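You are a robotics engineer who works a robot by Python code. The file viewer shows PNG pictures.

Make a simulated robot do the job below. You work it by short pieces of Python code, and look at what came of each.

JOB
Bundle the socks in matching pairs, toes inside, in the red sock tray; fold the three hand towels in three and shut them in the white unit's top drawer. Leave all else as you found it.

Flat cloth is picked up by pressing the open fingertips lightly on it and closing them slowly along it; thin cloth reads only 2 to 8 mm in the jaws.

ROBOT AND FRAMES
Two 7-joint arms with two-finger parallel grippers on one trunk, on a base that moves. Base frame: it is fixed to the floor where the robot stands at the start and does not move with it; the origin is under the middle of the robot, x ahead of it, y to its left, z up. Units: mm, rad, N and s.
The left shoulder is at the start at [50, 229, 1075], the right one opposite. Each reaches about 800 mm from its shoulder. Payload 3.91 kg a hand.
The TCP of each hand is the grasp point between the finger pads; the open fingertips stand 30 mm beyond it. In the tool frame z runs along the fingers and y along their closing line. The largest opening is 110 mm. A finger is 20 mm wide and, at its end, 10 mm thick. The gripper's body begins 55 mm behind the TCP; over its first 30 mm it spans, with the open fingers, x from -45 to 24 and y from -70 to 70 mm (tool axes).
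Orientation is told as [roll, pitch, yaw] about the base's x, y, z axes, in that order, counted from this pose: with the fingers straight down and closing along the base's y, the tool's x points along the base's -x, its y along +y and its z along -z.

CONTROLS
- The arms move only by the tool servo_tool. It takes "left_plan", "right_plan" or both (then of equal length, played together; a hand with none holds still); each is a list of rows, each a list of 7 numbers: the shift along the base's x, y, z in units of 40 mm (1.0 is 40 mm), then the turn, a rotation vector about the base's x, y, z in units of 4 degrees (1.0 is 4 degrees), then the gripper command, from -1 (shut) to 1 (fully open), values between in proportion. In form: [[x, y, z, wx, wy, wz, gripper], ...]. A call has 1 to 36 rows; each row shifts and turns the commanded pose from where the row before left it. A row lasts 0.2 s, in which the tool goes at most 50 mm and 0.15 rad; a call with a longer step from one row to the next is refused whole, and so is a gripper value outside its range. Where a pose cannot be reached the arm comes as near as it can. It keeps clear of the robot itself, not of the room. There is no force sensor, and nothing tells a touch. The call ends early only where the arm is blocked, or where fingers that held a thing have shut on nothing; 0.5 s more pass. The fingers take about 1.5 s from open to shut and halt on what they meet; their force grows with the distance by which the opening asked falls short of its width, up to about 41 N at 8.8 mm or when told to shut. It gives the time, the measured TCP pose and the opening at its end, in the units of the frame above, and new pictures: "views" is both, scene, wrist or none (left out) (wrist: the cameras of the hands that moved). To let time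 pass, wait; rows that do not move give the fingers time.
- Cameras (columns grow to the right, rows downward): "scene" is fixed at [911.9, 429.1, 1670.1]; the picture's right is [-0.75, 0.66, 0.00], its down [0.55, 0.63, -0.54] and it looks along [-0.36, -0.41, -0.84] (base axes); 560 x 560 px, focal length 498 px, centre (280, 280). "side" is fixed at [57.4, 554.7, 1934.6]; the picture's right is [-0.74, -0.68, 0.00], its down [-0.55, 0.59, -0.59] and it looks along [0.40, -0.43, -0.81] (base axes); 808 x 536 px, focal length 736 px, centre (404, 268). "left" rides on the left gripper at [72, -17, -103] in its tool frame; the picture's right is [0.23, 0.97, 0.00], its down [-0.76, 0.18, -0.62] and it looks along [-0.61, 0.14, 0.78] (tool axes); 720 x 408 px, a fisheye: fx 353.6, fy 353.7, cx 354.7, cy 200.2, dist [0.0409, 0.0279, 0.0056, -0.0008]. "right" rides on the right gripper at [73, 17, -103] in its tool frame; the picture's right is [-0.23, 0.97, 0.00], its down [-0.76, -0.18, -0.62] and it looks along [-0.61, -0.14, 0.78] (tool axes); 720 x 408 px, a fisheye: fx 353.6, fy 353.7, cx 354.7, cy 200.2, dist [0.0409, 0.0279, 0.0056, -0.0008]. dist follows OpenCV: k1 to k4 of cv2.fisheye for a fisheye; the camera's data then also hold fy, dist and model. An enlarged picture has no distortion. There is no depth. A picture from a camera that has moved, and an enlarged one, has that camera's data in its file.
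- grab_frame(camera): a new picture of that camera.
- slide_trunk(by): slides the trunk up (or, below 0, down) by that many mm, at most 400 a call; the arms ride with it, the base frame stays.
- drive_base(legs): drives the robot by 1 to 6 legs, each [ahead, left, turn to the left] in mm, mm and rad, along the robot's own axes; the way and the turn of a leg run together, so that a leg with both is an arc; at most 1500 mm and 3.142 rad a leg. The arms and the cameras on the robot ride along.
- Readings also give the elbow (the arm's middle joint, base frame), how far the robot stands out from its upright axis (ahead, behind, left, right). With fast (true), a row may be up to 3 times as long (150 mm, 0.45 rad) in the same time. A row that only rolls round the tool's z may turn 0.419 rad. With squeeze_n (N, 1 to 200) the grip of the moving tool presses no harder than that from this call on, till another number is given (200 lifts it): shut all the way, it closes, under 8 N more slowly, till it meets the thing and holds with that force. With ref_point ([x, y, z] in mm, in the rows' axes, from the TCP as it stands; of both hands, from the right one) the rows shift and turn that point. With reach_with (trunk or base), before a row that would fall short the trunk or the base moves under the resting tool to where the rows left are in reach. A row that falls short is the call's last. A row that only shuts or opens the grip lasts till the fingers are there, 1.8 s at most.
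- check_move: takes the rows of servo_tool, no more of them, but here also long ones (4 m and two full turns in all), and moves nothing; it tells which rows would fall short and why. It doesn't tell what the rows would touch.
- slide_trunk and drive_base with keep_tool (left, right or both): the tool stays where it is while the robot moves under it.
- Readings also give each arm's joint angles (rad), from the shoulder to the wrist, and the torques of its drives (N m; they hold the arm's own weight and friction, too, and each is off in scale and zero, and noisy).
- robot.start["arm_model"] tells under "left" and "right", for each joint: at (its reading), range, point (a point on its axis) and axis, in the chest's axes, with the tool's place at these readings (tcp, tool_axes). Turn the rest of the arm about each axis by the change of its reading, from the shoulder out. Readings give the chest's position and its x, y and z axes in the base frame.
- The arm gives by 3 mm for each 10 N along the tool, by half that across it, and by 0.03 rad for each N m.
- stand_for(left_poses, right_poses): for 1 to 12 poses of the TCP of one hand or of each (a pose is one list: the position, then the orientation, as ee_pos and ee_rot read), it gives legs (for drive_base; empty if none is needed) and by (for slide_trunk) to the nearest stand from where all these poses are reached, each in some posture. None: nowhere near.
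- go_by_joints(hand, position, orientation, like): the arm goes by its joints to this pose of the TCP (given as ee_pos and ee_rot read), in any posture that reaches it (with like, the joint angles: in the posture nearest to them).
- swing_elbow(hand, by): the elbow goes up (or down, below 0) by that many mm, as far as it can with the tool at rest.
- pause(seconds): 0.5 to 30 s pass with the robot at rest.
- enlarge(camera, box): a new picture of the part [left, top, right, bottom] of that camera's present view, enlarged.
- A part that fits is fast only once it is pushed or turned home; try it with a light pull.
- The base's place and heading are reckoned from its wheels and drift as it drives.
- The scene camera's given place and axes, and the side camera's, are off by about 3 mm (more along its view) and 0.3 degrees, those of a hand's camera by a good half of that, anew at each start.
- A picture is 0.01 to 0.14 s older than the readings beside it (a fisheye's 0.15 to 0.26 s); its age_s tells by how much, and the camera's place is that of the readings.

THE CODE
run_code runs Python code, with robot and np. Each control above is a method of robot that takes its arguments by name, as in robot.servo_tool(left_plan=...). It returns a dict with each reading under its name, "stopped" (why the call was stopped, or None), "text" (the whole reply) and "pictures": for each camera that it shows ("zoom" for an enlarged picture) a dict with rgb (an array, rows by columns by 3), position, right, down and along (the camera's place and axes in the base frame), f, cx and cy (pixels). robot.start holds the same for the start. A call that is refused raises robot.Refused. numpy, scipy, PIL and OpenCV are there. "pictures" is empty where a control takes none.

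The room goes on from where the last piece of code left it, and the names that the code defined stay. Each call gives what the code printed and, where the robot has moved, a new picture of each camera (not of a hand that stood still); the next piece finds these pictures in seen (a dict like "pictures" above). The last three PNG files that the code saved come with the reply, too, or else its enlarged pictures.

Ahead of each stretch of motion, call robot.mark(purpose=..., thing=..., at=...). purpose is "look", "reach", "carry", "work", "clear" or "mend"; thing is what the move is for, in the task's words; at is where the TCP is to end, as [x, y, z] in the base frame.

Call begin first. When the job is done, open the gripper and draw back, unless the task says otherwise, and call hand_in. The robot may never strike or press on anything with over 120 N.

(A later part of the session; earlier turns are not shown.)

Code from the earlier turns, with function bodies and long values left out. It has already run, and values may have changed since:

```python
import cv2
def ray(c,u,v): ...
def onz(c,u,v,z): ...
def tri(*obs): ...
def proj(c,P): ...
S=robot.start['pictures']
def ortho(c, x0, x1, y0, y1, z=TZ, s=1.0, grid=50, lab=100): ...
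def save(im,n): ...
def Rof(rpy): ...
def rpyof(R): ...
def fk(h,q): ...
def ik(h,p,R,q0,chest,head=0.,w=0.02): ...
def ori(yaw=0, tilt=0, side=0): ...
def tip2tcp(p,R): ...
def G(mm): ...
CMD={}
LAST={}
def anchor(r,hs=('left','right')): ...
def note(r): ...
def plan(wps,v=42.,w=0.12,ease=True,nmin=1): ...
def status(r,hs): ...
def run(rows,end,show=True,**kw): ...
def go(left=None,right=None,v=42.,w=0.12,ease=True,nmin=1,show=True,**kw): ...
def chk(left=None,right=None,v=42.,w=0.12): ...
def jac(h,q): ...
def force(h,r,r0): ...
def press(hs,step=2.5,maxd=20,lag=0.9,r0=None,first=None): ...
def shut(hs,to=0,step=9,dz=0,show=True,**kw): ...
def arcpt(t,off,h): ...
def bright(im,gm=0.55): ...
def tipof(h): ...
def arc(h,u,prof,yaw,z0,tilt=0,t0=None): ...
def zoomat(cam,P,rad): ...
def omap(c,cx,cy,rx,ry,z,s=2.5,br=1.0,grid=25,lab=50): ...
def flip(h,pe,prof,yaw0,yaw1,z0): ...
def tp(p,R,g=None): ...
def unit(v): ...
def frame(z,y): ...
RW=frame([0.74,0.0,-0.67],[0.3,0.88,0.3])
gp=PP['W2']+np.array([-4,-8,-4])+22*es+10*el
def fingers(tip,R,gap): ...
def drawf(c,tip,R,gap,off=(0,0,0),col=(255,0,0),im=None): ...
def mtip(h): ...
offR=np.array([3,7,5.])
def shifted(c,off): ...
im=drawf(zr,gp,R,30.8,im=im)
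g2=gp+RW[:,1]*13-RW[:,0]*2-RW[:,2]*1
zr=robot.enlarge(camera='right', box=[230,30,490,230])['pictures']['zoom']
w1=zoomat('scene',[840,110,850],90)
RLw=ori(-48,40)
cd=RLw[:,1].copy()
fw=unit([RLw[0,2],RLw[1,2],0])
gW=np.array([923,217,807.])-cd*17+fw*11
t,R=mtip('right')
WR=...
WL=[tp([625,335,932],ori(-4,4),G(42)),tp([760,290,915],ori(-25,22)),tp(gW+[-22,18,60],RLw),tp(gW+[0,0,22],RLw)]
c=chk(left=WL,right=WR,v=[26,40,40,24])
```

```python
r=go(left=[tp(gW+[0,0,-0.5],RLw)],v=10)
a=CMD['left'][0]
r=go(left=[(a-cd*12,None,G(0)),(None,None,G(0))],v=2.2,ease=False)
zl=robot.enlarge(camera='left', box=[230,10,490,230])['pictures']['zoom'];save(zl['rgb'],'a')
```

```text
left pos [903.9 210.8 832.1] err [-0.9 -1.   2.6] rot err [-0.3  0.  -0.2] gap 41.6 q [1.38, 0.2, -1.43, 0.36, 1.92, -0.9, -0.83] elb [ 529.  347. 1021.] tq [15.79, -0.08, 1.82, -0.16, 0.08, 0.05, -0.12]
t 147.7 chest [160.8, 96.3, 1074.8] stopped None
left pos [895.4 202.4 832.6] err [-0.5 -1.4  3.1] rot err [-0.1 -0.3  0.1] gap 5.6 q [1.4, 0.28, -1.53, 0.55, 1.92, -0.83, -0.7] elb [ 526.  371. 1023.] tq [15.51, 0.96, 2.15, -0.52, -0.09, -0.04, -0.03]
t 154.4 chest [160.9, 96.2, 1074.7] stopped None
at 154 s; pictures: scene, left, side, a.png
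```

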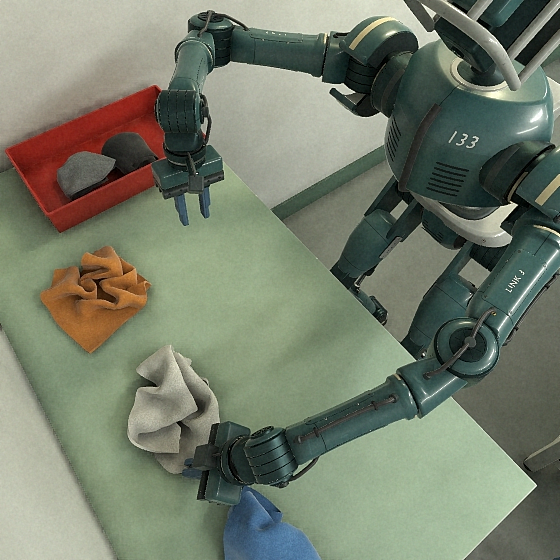

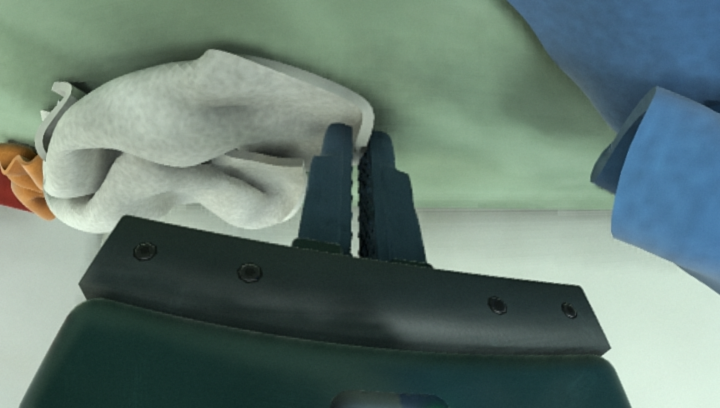

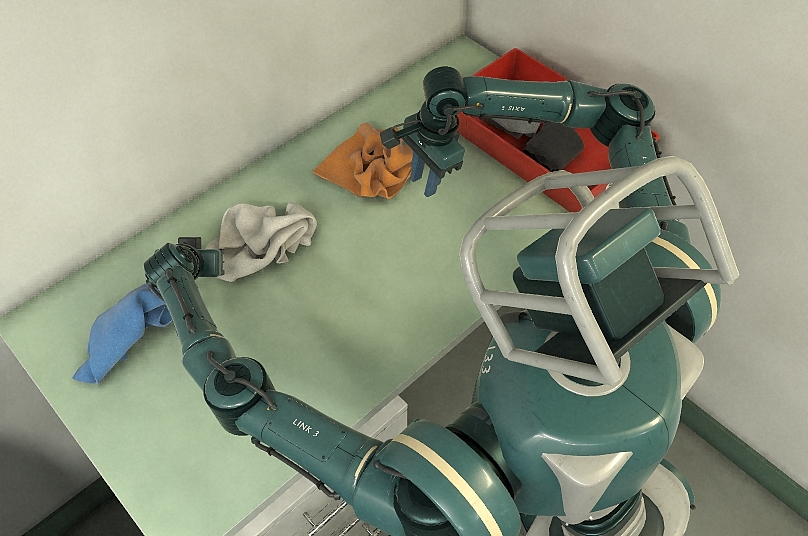

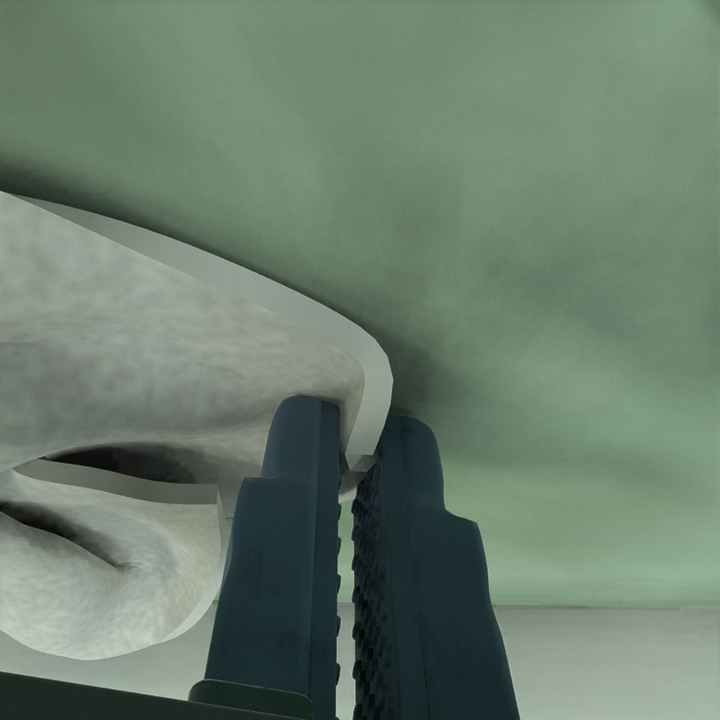

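```python
t=tipof('left')
WL=[tp(t+[-14,0,70],RLw),tp([820,200,1040],ori(-56,44)),tp([700,225,1215],ori(-66,50))]
c=chk(left=WL,v=[26,38,38])
robot.mark(purpose='work',thing='white towel',at=WL[-1][0].tolist())
if 'every row' in c['text']:
    r=go(left=WL,v=[26,38,38])
    a1=zoomat('scene',[720,200,1000],230);a2=zoomat('side',[720,200,1000],200)
    save(a1['rgb'],'a');save(a2['rgb'],'b')
    rr=robot.grab_frame(camera='right')['pictures']['right'];save(rr['rgb'],'c')
```

```text
15 rows: every row is in reach
left pos [ 689.7  245.3 1234.8] err [-1.  -0.7  0.5] rot err [ 0.1 -0.   0.1] gap 5.2 q [2.04, 0.82, -1.34, 1.37, 2.14, -1.37, -0.35] elb [ 435.  524. 1181.] tq [13.35, -3.05, 5.69, -1.86, 0.37, 0.7, 0.04]
t 157.9 chest [161.4, 96.4, 1075.0] stopped None
at 159 s; pictures: scene, left, side, a.png, b.png, c.png
```

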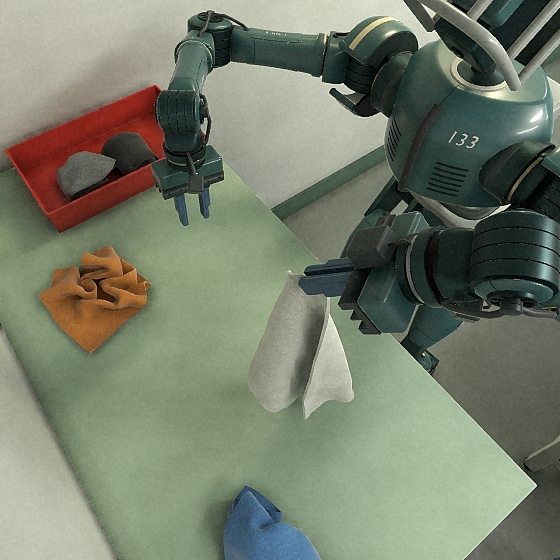

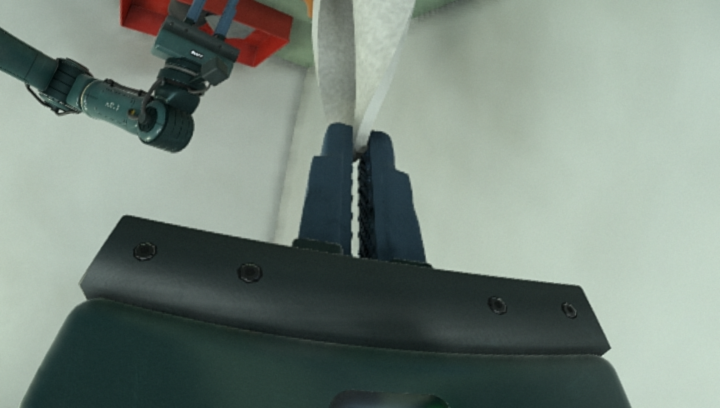

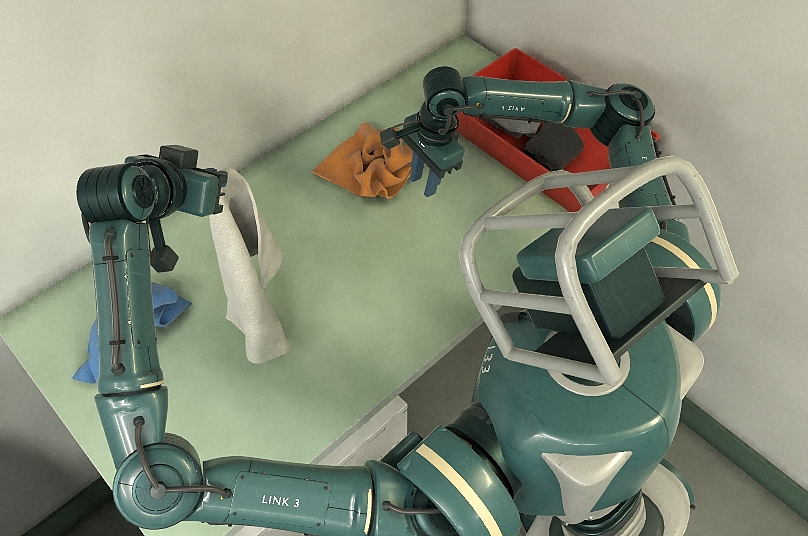

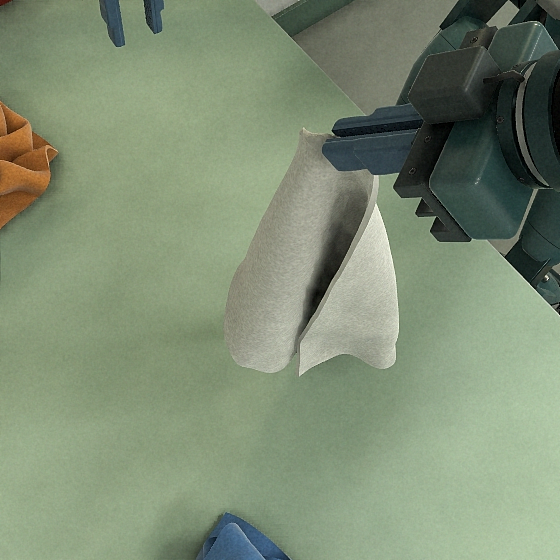

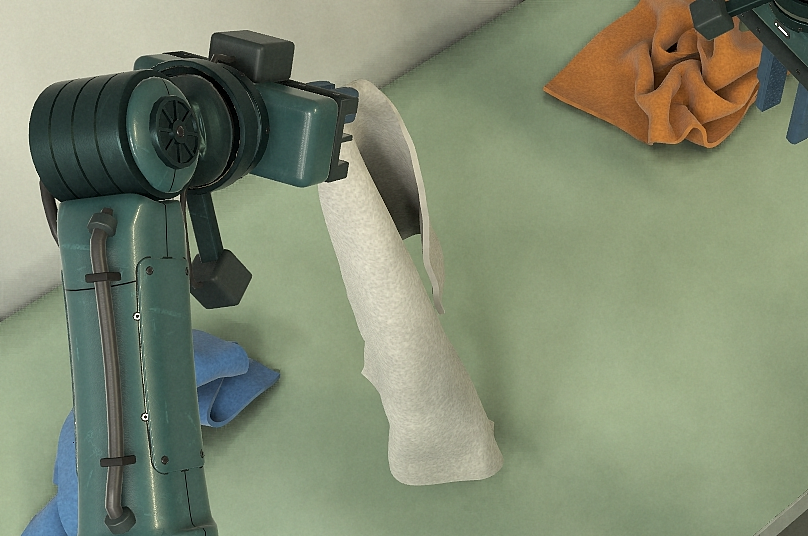

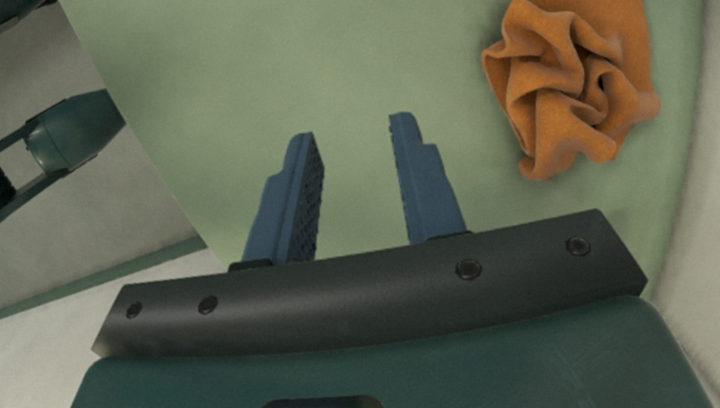

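```python
print('grip',mtip('left')[0])
print('W2?',tri((a1,304,128),(a2,441,313)))
print('W3?',tri((a1,300,375),(a2,363,372)))
c1=zoomat('scene',[690,160,990],90);c2=zoomat('side',[690,165,1020],100)
save(c1['rgb'],'a');save(c2['rgb'],'b')
c3=robot.enlarge(camera='left', box=[280,0,450,170])['pictures']['zoom'];save(c3['rgb'],'c')
```

```text
grip [ 699.1  224.4 1215.5]
W2? (array([ 641.9,  185.6, 1069. ]), [45.6, 45.6])
W3? (array([737.8, 247.1, 900.7]), [2.2, 2.2])
at 163 s; pictures: a.png, b.png, c.png
```

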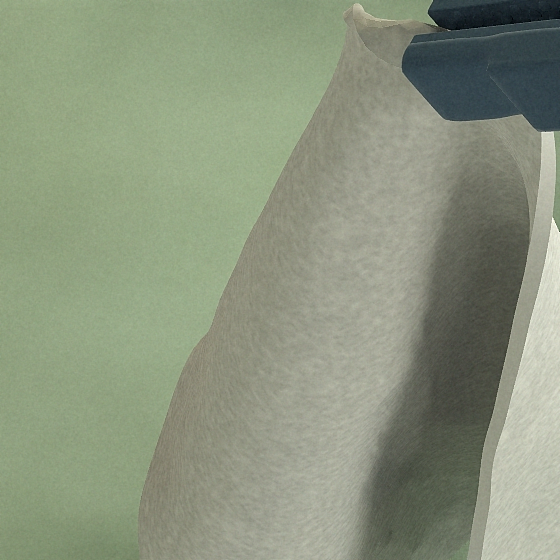

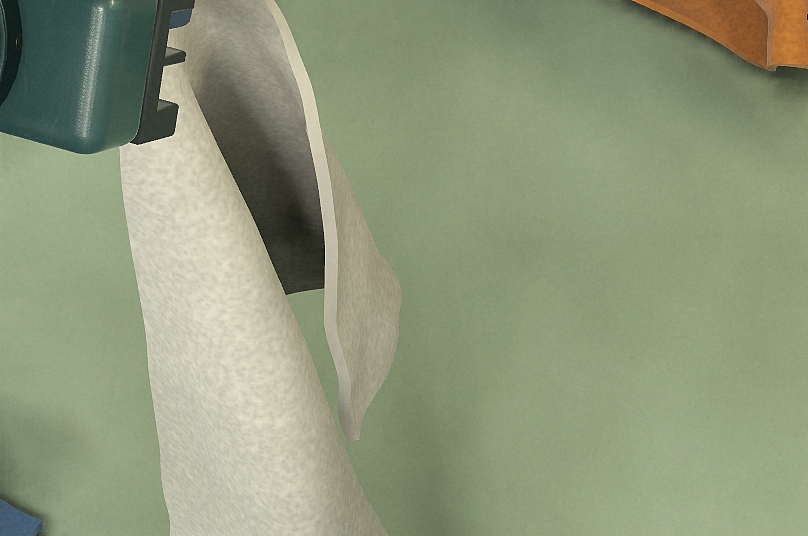

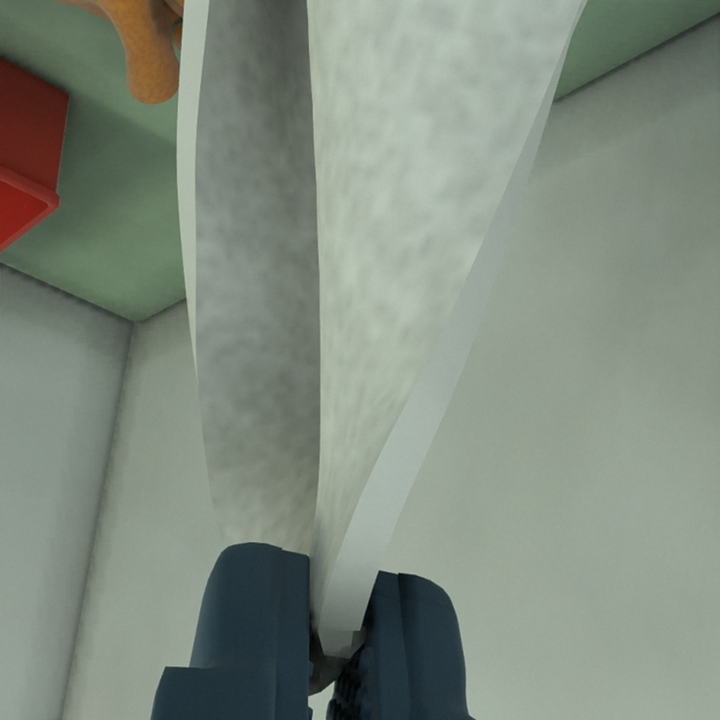

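```python
gl=mtip('left')[0]
for z in (950,965,980,995,1010):
    p=onz(c2,355,439,z);print(z,p,round(np.linalg.norm(p-gl)),proj(a1,p))
for z in (920,940,960): print('bulge',onz(c2,401,295,z),proj(a1,onz(c2,401,295,z)))
for z in (1050,1100,1150): print('edge',onz(c2,330,250,z),proj(a1,onz(c2,330,250,z)))
```

```text
950 [691.4 202.4 950. ] 266 [307.8 286.2]
965 [681.7 207.7 965. ] 252 [320.7 276.6]
980 [672.1 213.1 980. ] 237 [334.  266.6]
995 [662.4 218.5 995. ] 224 [347.7 256.4]
1010 [ 652.7  223.8 1010. ] 211 [361.8 245.8]
bulge [751.1 132.  920. ] [206.3 285.8]
bulge [737.4 140.3 940. ] [222.4 273.8]
bulge [723.7 148.7 960. ] [239.2 261.3]
edge [ 696.1  189.9 1050. ] [294.8 226.5]
edge [ 660.   210.5 1100. ] [350.5 185.1]
edge [ 623.9  231.1 1150. ] [412.9 138.6]
at 163 s; pictures: none, as the robot has not moved
```

```python
RRw=ori(-165,-68)
print(RRw.round(2).tolist())
WL=[tp([708,200,1232],ori(-42,42)),tp([720,170,1240],ori(-16,34))]
WR=[tp([640,-40,985],ori(-135,-35),G(30)),tp([625,112,1035],RRw,G(30))]
c=chk(left=WL,right=WR,v=34)
robot.mark(purpose='reach',thing='second corner of the white towel',at=[700,140,1010])
if 'every row' in c['text']:
    r=go(left=WL,right=WR,v=34)
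    robot.pause(seconds=0.5)
    a1=zoomat('scene',[720,160,1020],170);a2=zoomat('side',[720,160,1020],150)
    save(a1['rgb'],'a');save(a2['rgb'],'b')
    zr=robot.enlarge(camera='right', box=[210,0,510,260])['pictures']['zoom'];save(zr['rgb'],'c')
```

```text
[[0.36, 0.26, 0.9], [0.1, -0.97, 0.24], [0.93, 0.0, -0.37]]
15 rows: every row is in reach
left pos [ 702.4  173.9 1265.2] err [-1.5 -0.7  0.3] rot err [-0.1 -0.2  0. ] gap 5.2 q [2.34, 0.41, -1.63, 1.21, 1.81, -1.55, 0.62] elb [ 441.  414. 1278.] tq [13.57, -0.16, 4.19, -3.12, -0.47, 0.43, 0.08]
right pos [ 598.   104.6 1046.6] err [-0.1 -0.2  0.4] rot err [ 0.1 -0.1 -0.3] gap 30.8 q [1.64, 0.33, -1.47, 2.23, -2.63, 1.61, 1.53] elb [ 492. -234. 1099.] tq [11.29, 1.76, 6.05, -0.08, -0.95, -0.03, -0.23]
t 169.3 chest [161.1, 96.3, 1075.8] stopped None
at 171 s; pictures: scene, right, left, side, a.png, b.png, c.png
```

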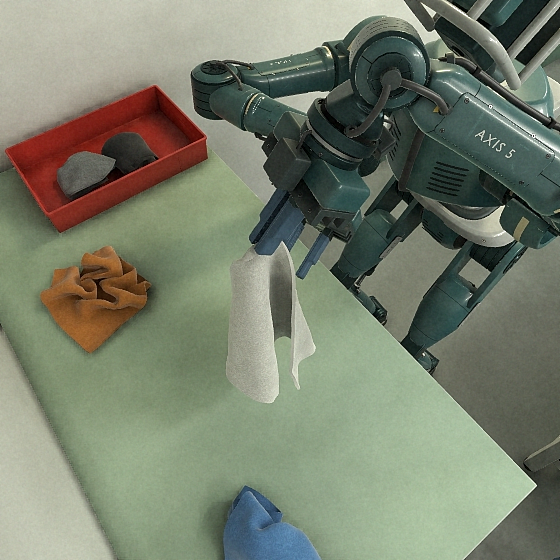

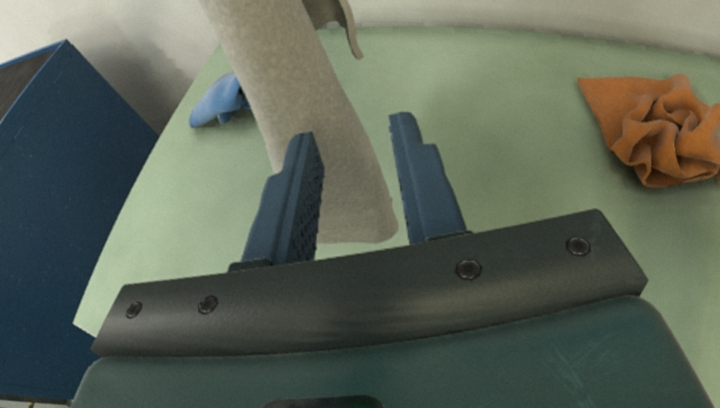

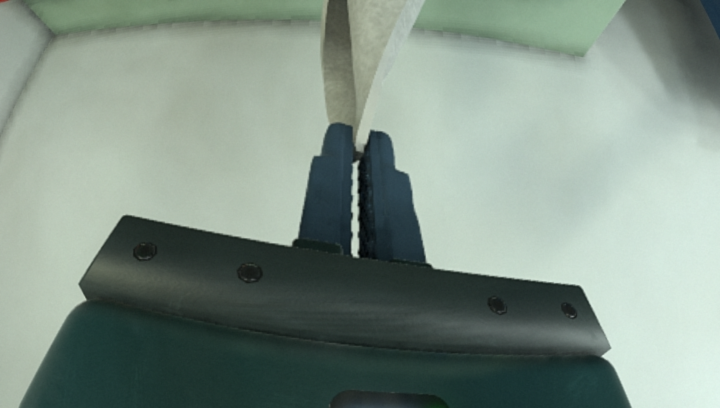

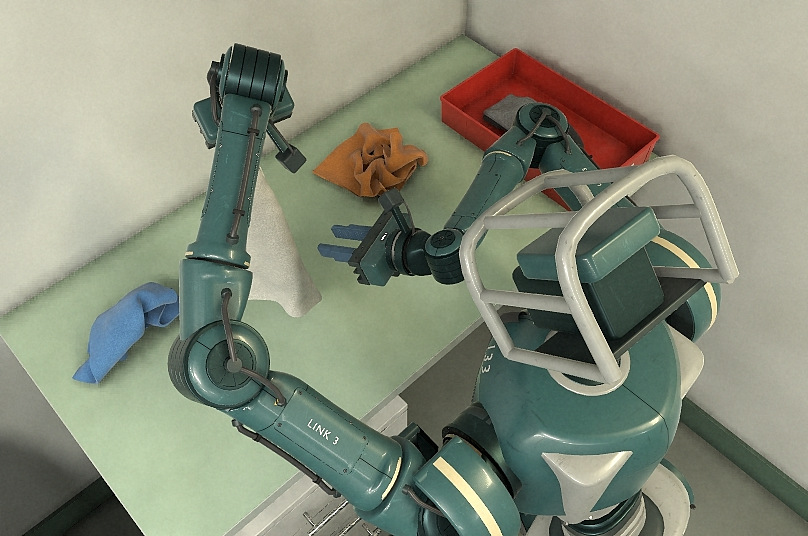

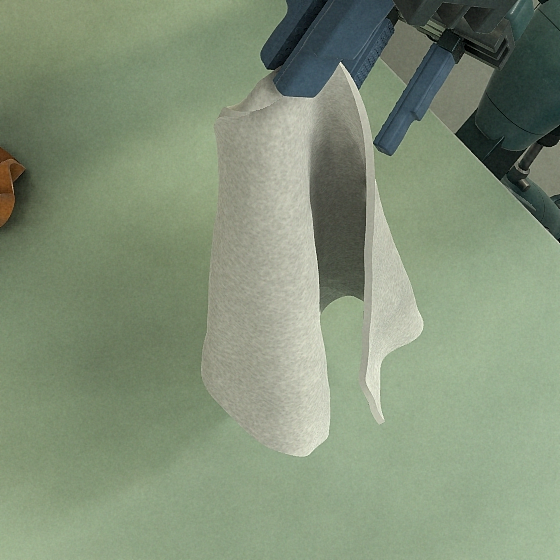

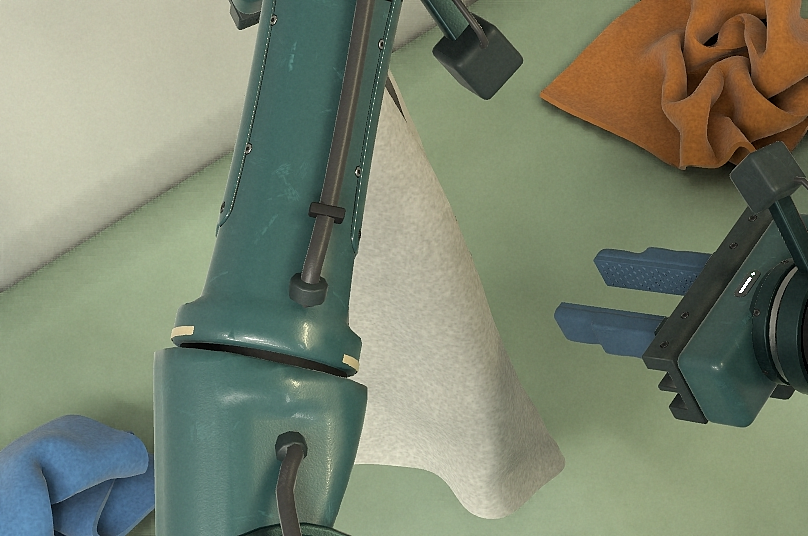

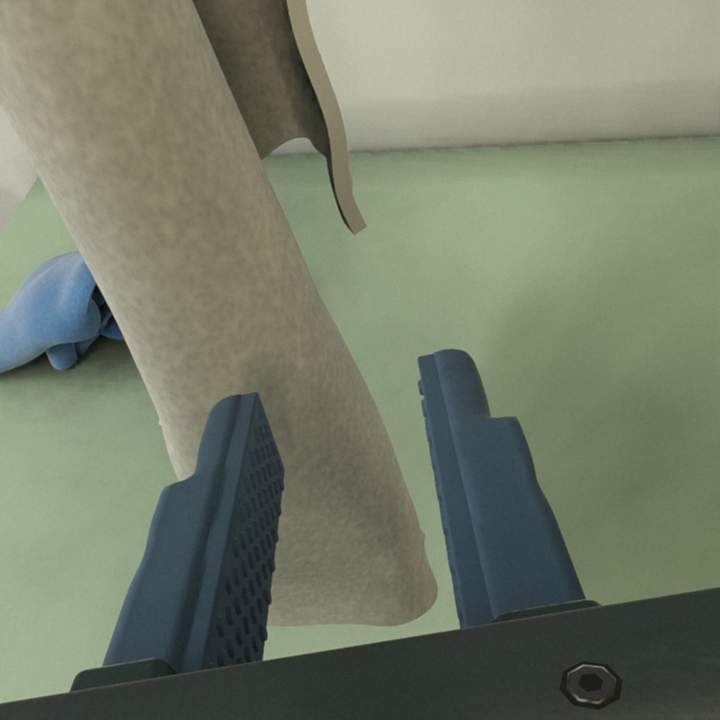

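```python
offR=np.array([1,6,3.])
c1=zoomat('scene',[725,140,1010],60);
im=c1['rgb'].copy()
o,d=ray(zr,360,230)
gl=mtip('left')[0]
for s in range(170,300,10):
    p=o+d*s;uv=proj(shifted(c1,offR),p);cv2.circle(im,(int(uv[0]),int(uv[1])),2,(255,0,0),-1);cv2.putText(im,str(s),(int(uv[0])+4,int(uv[1])),0,.35,(0,0,255))
    print(s,p,round(np.linalg.norm(p-gl)))
save(im,'a')
```

```text
170 [ 663.9  112.1 1048.9] 207
180 [ 671.5  114.6 1042.8] 210
190 [ 679.   117.1 1036.7] 214
200 [ 686.5  119.5 1030.6] 218
210 [ 694.1  122.  1024.5] 222
220 [ 701.6  124.5 1018.4] 227
230 [ 709.1  126.9 1012.3] 232
240 [ 716.7  129.4 1006.2] 238
250 [ 724.2  131.9 1000.1] 243
260 [731.7 134.3 994. ] 249
270 [739.2 136.8 987.9] 255
280 [746.8 139.3 981.8] 262
290 [754.3 141.8 975.7] 269
at 171 s; pictures: a.png
```

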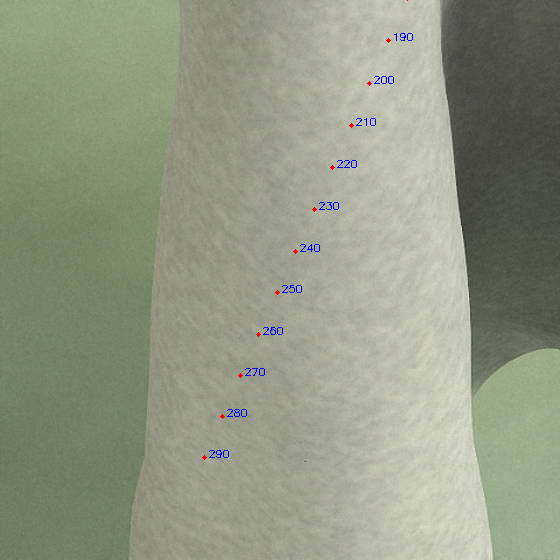

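```python
c2=zoomat('side',[720,135,1005],60)
im=c2['rgb'].copy()
for s in range(200,300,10):
    p=o+d*s;uv=proj(shifted(c2,np.array([1,5,3.])),p);cv2.circle(im,(int(uv[0]),int(uv[1])),2,(255,0,0),-1);cv2.putText(im,str(s),(int(uv[0])+4,int(uv[1])),0,.35,(0,0,255))
save(im,'a')
```

```text
at 171 s; pictures: a.png
```

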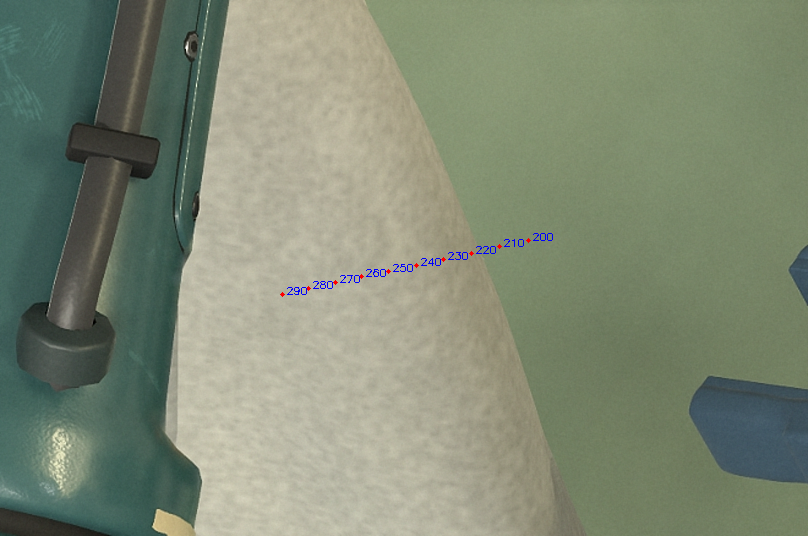

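```python
zr0=zr
RRw=ori(-159,-68)
W2e=o+d*246
tgt=W2e+RRw[:,2]*20+RRw[:,0]*10+RRw[:,1]*3
r=go(right=[tp(tgt-RRw[:,2]*52,RRw,G(24))],v=18)
zr=robot.enlarge(camera='right', box=[230,0,490,220])['pictures']['zoom'];save(zr['rgb'],'a')
```

```text
right pos [ 672.5  108.4 1035.1] err [ 0.4 -0.4  0.1] rot err [-0.1  0.2  0.1] gap 24.8 q [1.61, 0.4, -1.5, 2.01, -2.64, 1.25, 1.36] elb [ 485. -254. 1087.] tq [13.5, 1.88, 7.17, -0.03, -0.79, -0.13, -0.07]
t 172.7 chest [161.1, 96.1, 1074.7] stopped None
at 173 s; pictures: scene, right, side, a.png
```

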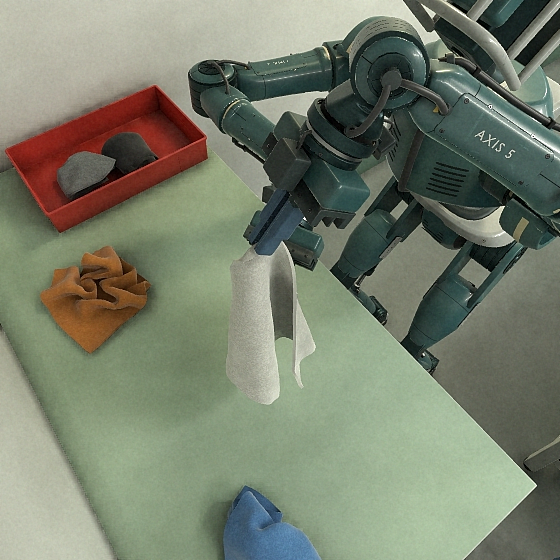

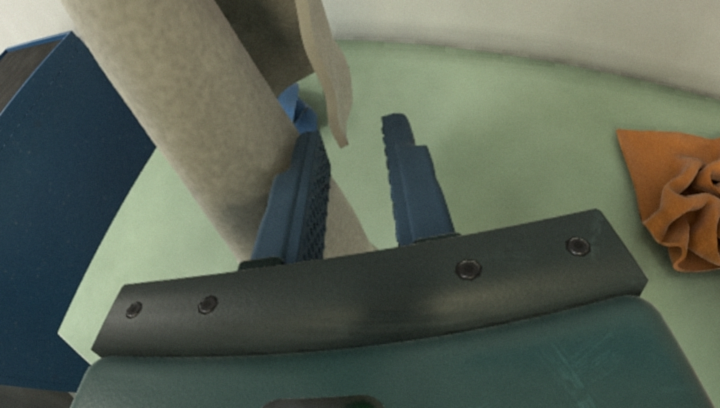

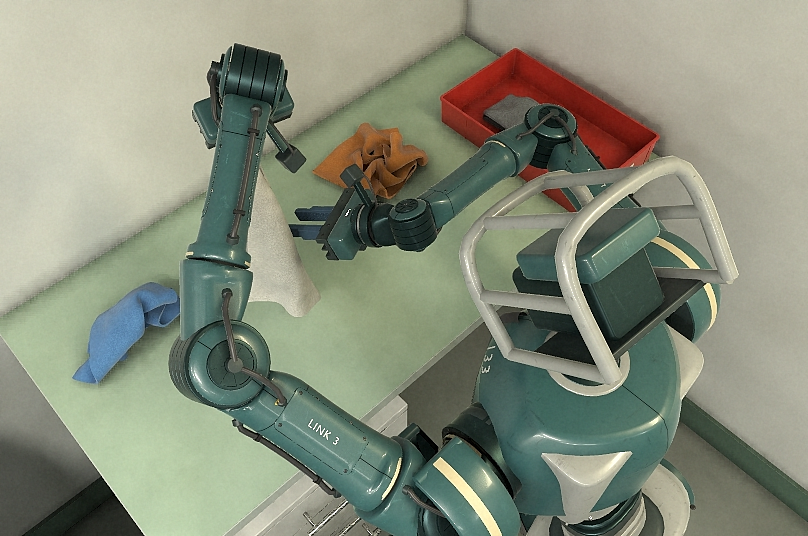

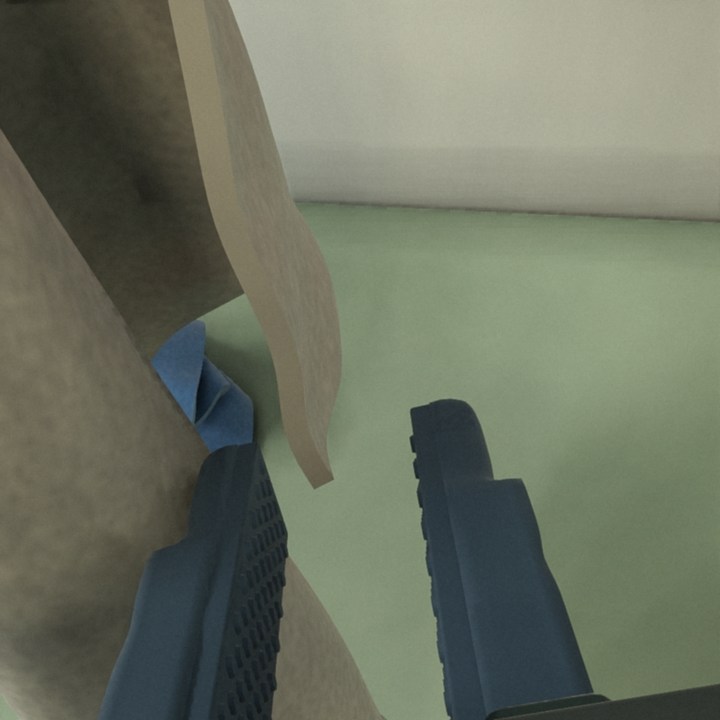

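```python
W2,e=tri((zr0,360,230),(zr,324,484));t,R=mtip('right')
print(W2,e,'tool',R.T@(W2-t),'dist',np.linalg.norm(W2-gl))
p,e=tri((zr0,338,150),(zr,272,330));print(p,e,R.T@(p-t))
c2=zoomat('side',[715,130,1010],50);save(drawf(c2,t,R,24.8,np.array([1,5,3.])),'a')
```

```text
[ 696.6  122.6 1022.3] [0.3, 0.3] tool [-1.4 -4.6  0.3] dist 224.11304103515127
[ 717.9  132.9 1034.4] [3.4, 3.4] [18.7 -6.5 17.6]
at 173 s; pictures: a.png
```

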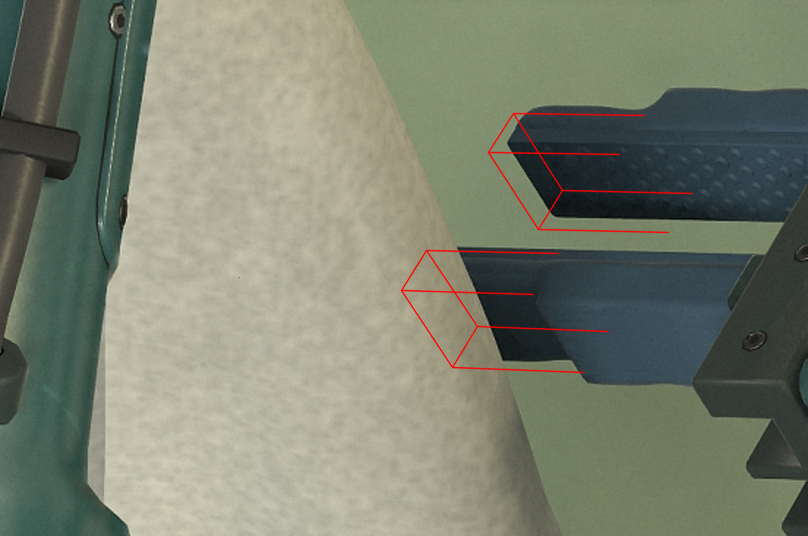

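```python
print(zr['f'],zr0['f'])
t0=tipof('right')
g=t0+RRw[:,2]*36-RRw[:,1]*3+RRw[:,0]*1
r=go(right=[tp(g,RRw)],v=14,show=False)
zr=robot.enlarge(camera='right', box=[230,20,490,240])['pictures']['zoom'];save(zr['rgb'],'a')
r=shut(['right'],step=12)
zr=robot.enlarge(camera='right', box=[230,20,490,240])['pictures']['zoom'];save(zr['rgb'],'b')
```

```text
852.7 728.2
right pos [ 702.1  123.5 1023.5] err [-0.4 -0.2  1. ] rot err [-0.1  0.2  0.1] gap 2.8 q [1.58, 0.34, -1.51, 1.88, -2.67, 1.18, 1.33] elb [ 492. -236. 1078.] tq [14.26, 1.47, 7.29, 0.49, -0.87, -0.08, -0.11]
t 175.8 chest [161.1, 96.1, 1074.8] stopped None
at 176 s; pictures: scene, right, side, a.png, b.png
```

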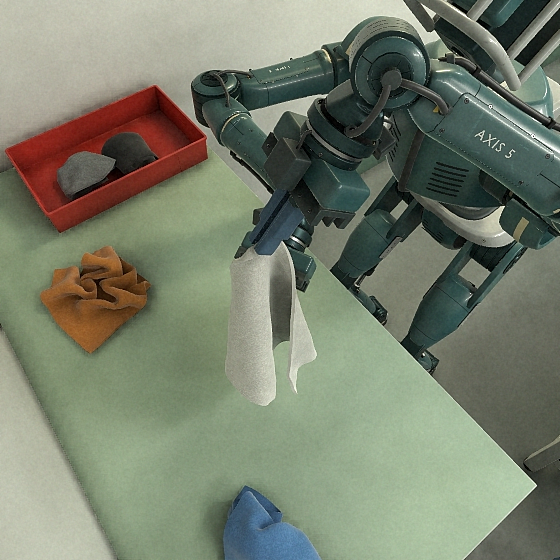

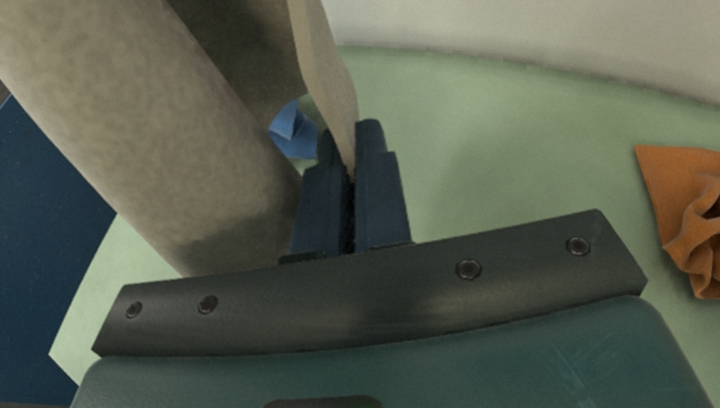

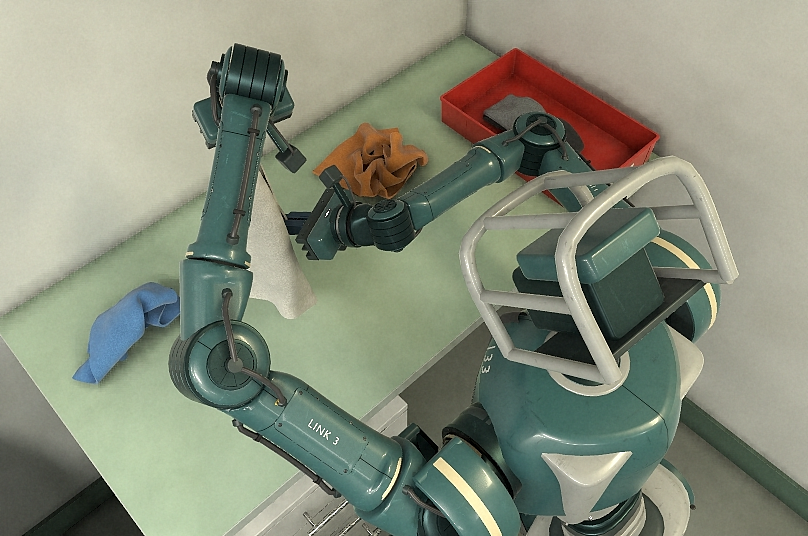

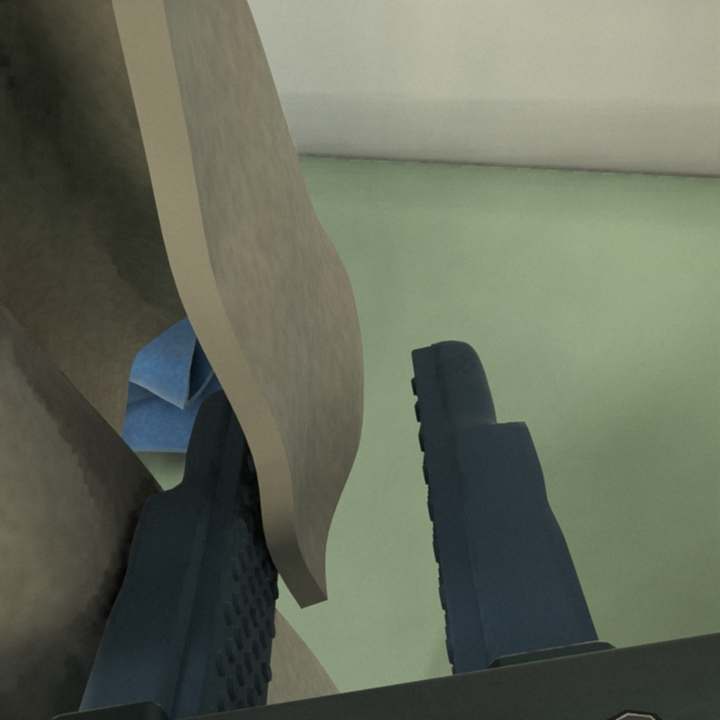

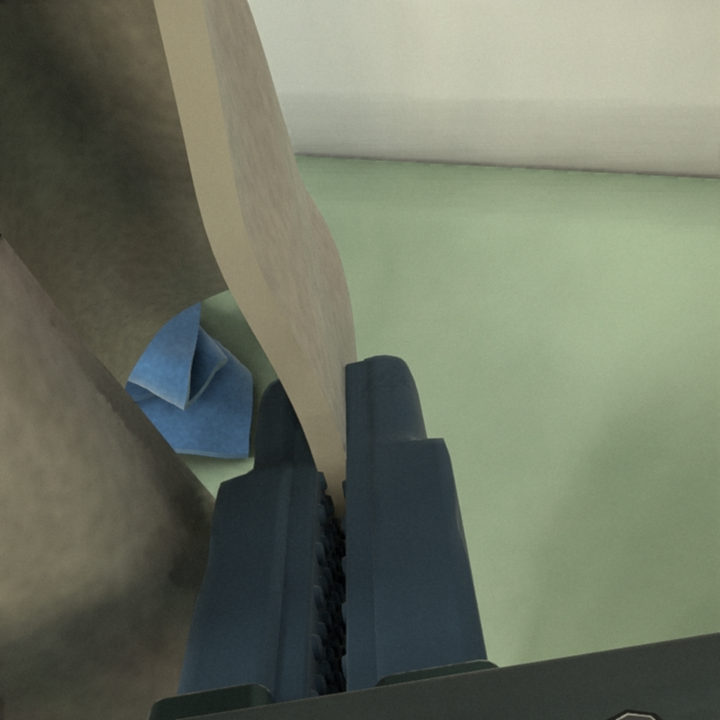

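```python
def handpts(h,gap=5):
    cy=-17 if h=='left' else 17
    P=[[a,s*(gap/2+10),30] for a in(-10,10) for s in(-1,1)]
    P+=[[a,b,c] for a in(-45,24) for b in(-70,70) for c in(-55,-85)]
    P+=[[72+a,cy+b,-103+c] for a in(-18,24) for b in(-20,20) for c in(-32,10)]
    P+=[[55*np.cos(t),55*np.sin(t),-190] for t in np.arange(0,6.28,.5)]
    return np.array(P,float)
def lowest(h,p,R,gap=5):
    Z=(handpts(h,gap)@R.T+p)[:,2];return dict(tip=round(Z[:4].min()),body=round(Z[4:12].min()),cam=round(Z[12:20].min()),wrist=round(Z[20:].min()))
def ikpath(h,W,dz=0,base=None,q=None):
    q=np.array(LAST[h+'_joint angles']) if q is None else q
    ch=np.array(LAST['chest position'])+[0,0,dz];hd=LAST['robot x, y, heading'][2]
    if base is not None: ch[:2]=base[:2];hd=base[2]
    for x in W:
        q,e1,e2,el=ik(h,x[0],x[1],q,ch,hd);print(h,x[0],np.round(q,2).tolist(),'err',round(e1,1),round(e2,2),'elb',el)
    return q
WL=[tp([640,215,1225],ori(-45,42,0)),tp([500,262,1178],ori(-76,52,5))]
WR=[tp([655,62,1075],ori(-135,-58,0)),tp([483,38,1178],ori(-104,-38,12))]
print(np.linalg.norm([640-655,215-62,1225-1075]),np.linalg.norm(tipof('left')-tipof('right')))
ikpath('left',WL);ikpath('right',WR)
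c=chk(left=WL,right=WR,v=30)
rows,end,path=plan({'left':WL,'right':WR},30)
print([round(np.linalg.norm((path['left'][0][i]+30*path['left'][1][i].as_matrix()[:,2])-(path['right'][0][i]+30*path['right'][1][i].as_matrix()[:,2]))) for i in range(len(path['left'][0]))])
```

```text
214.78826783602497 231.80031479021304
left [ 625.8  229.2 1247.3] [2.27, 0.84, -1.44, 1.65, 1.97, -1.43, 0.25] err 0.0 0.0 elb [ 404.5  529.7 1218.9]
left [ 491.8  284.2 1196.4] [2.21, 1.37, -1.33, 2.1, 2.37, -1.3, -0.23] err 0.0 0.0 elb [ 303.5  617.7 1126.6]
right [ 637.    44.  1090.9] [1.63, 0.72, -1.24, 2.05, -1.88, 1.0, 0.6] err 0.0 0.0 elb [ 430.8 -339.9 1096.8]
right [ 472.6   22.  1201.1] [1.97, 0.68, -0.95, 2.06, -1.18, 1.53, 0.3] err 0.0 0.0 elb [ 413.1 -331.3 1183.4]
13 rows: every row is in reach
[232, 227, 222, 219, 218, 216, 213, 211, 211, 212, 215, 219, 222, 225]
at 180 s; pictures: scene, side
```

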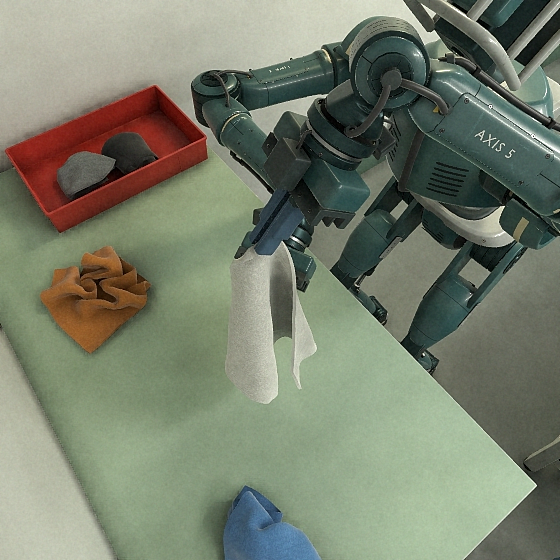

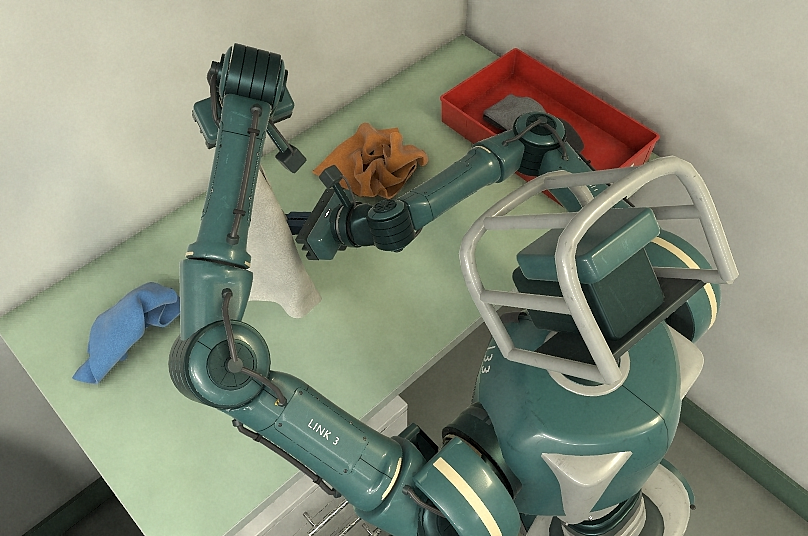

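```python
print('cabinet foot',onz(S['left'],574,31,90),'top corner',[onz(seen['right'],88,0,z) for z in (900,1000)])
robot.mark(purpose='work',thing='white towel',at=WL[-1][0].tolist())
r=go(left=WL,right=WR,v=30)
a1=zoomat('scene',[490,150,1000],240);a2=zoomat('side',[490,150,1000],200)
save(a1['rgb'],'a');save(a2['rgb'],'b')
```

```text
cabinet foot [297.1 866.   90. ] top corner [array([1261. , 1137.3,  900. ]), array([ 992.3,  678.1, 1000. ])]
left pos [ 490.   282.6 1196.7] err [-1.8 -1.6  0.3] rot err [-0.4 -0.3 -0.1] gap 5.2 q [2.15, 1.37, -1.26, 2.11, 2.36, -1.3, -0.22] elb [ 305.  618. 1124.] tq [5.52, -3.06, 3.49, -4.18, -0.17, 0.4, -0.04]
right pos [ 472.3   22.2 1201.5] err [-0.3  0.2  0.4] rot err [-0.1  0.  -0.1] gap 2.8 q [2.15, 0.76, -1.16, 2.06, -1.08, 1.39, 0.23] elb [ 381. -345. 1211.] tq [8.73, 0.47, 4.92, -3.59, -0.35, -0.12, -0.13]
t 182.7 chest [161.1, 96.1, 1074.4] stopped None
at 183 s; pictures: scene, right, left, side, a.png, b.png
```

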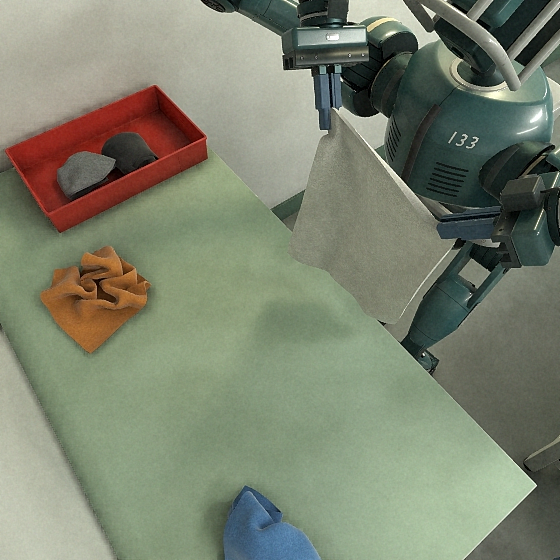

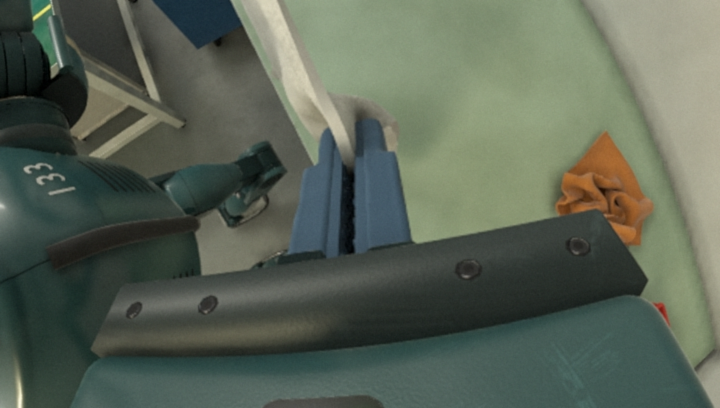

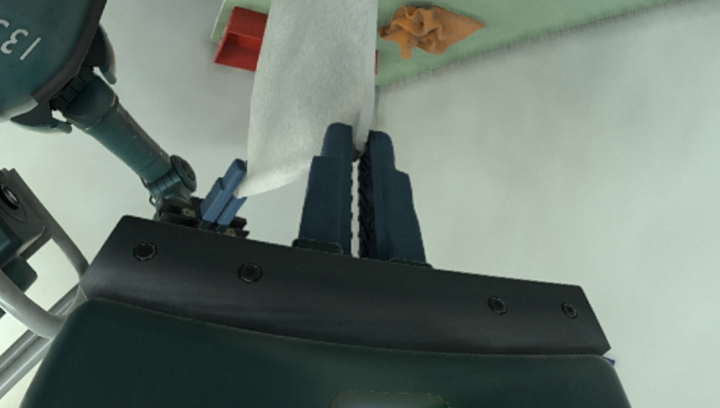

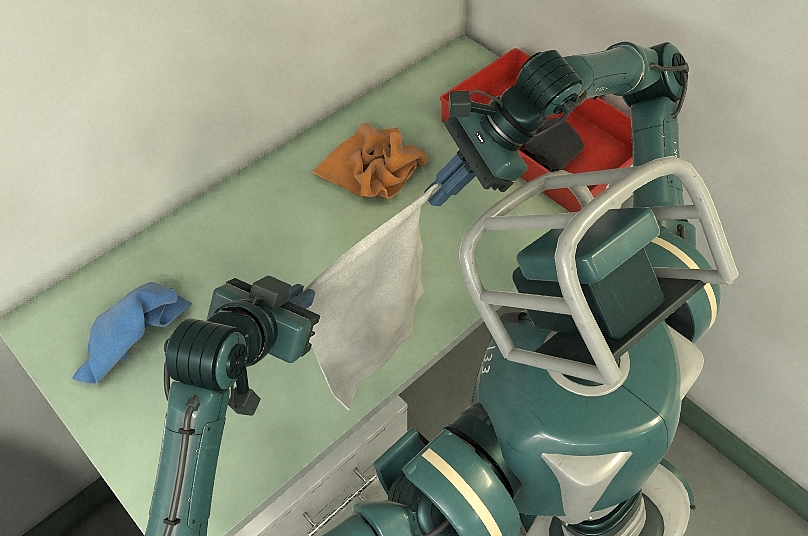

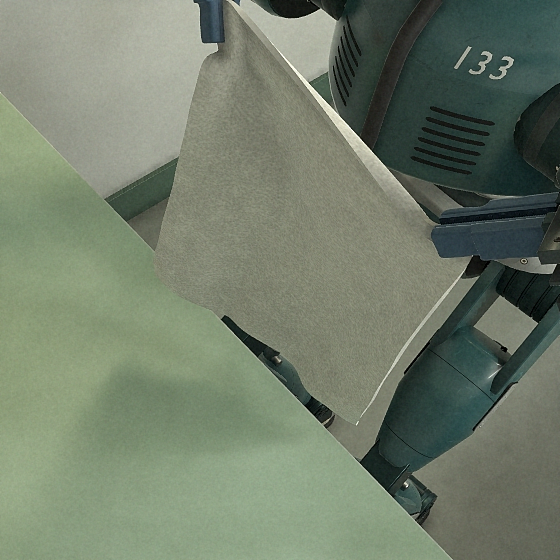

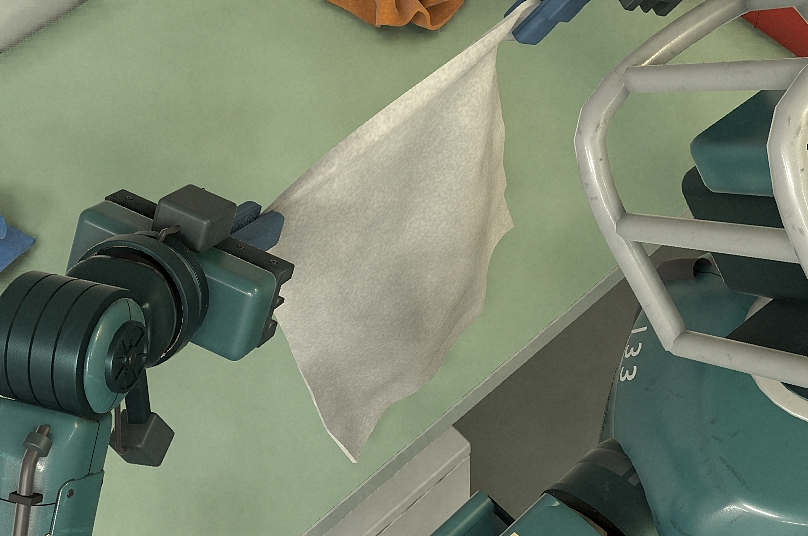

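```python
bl=tri((a1,357,425),(a2,355,462));br=tri((a1,155,278),(a2,513,226));print(bl,br,np.linalg.norm(bl[0]-br[0]))
print(mtip('left')[0],mtip('right')[0])
c1=zoomat('scene',[483,45,1170],55);save(c1['rgb'],'a')
c2=zoomat('scene',[500,255,1170],55);save(c2['rgb'],'b')
```

```text
(array([462.8, 246.1, 851.2]), [4.8, 4.8]) (array([506.1,   9.4, 881.6]), [4.7, 4.7]) 242.53570629574546
[ 498.3  260.2 1178.5] [ 482.7   38.2 1178.4]
at 187 s; pictures: a.png, b.png
```

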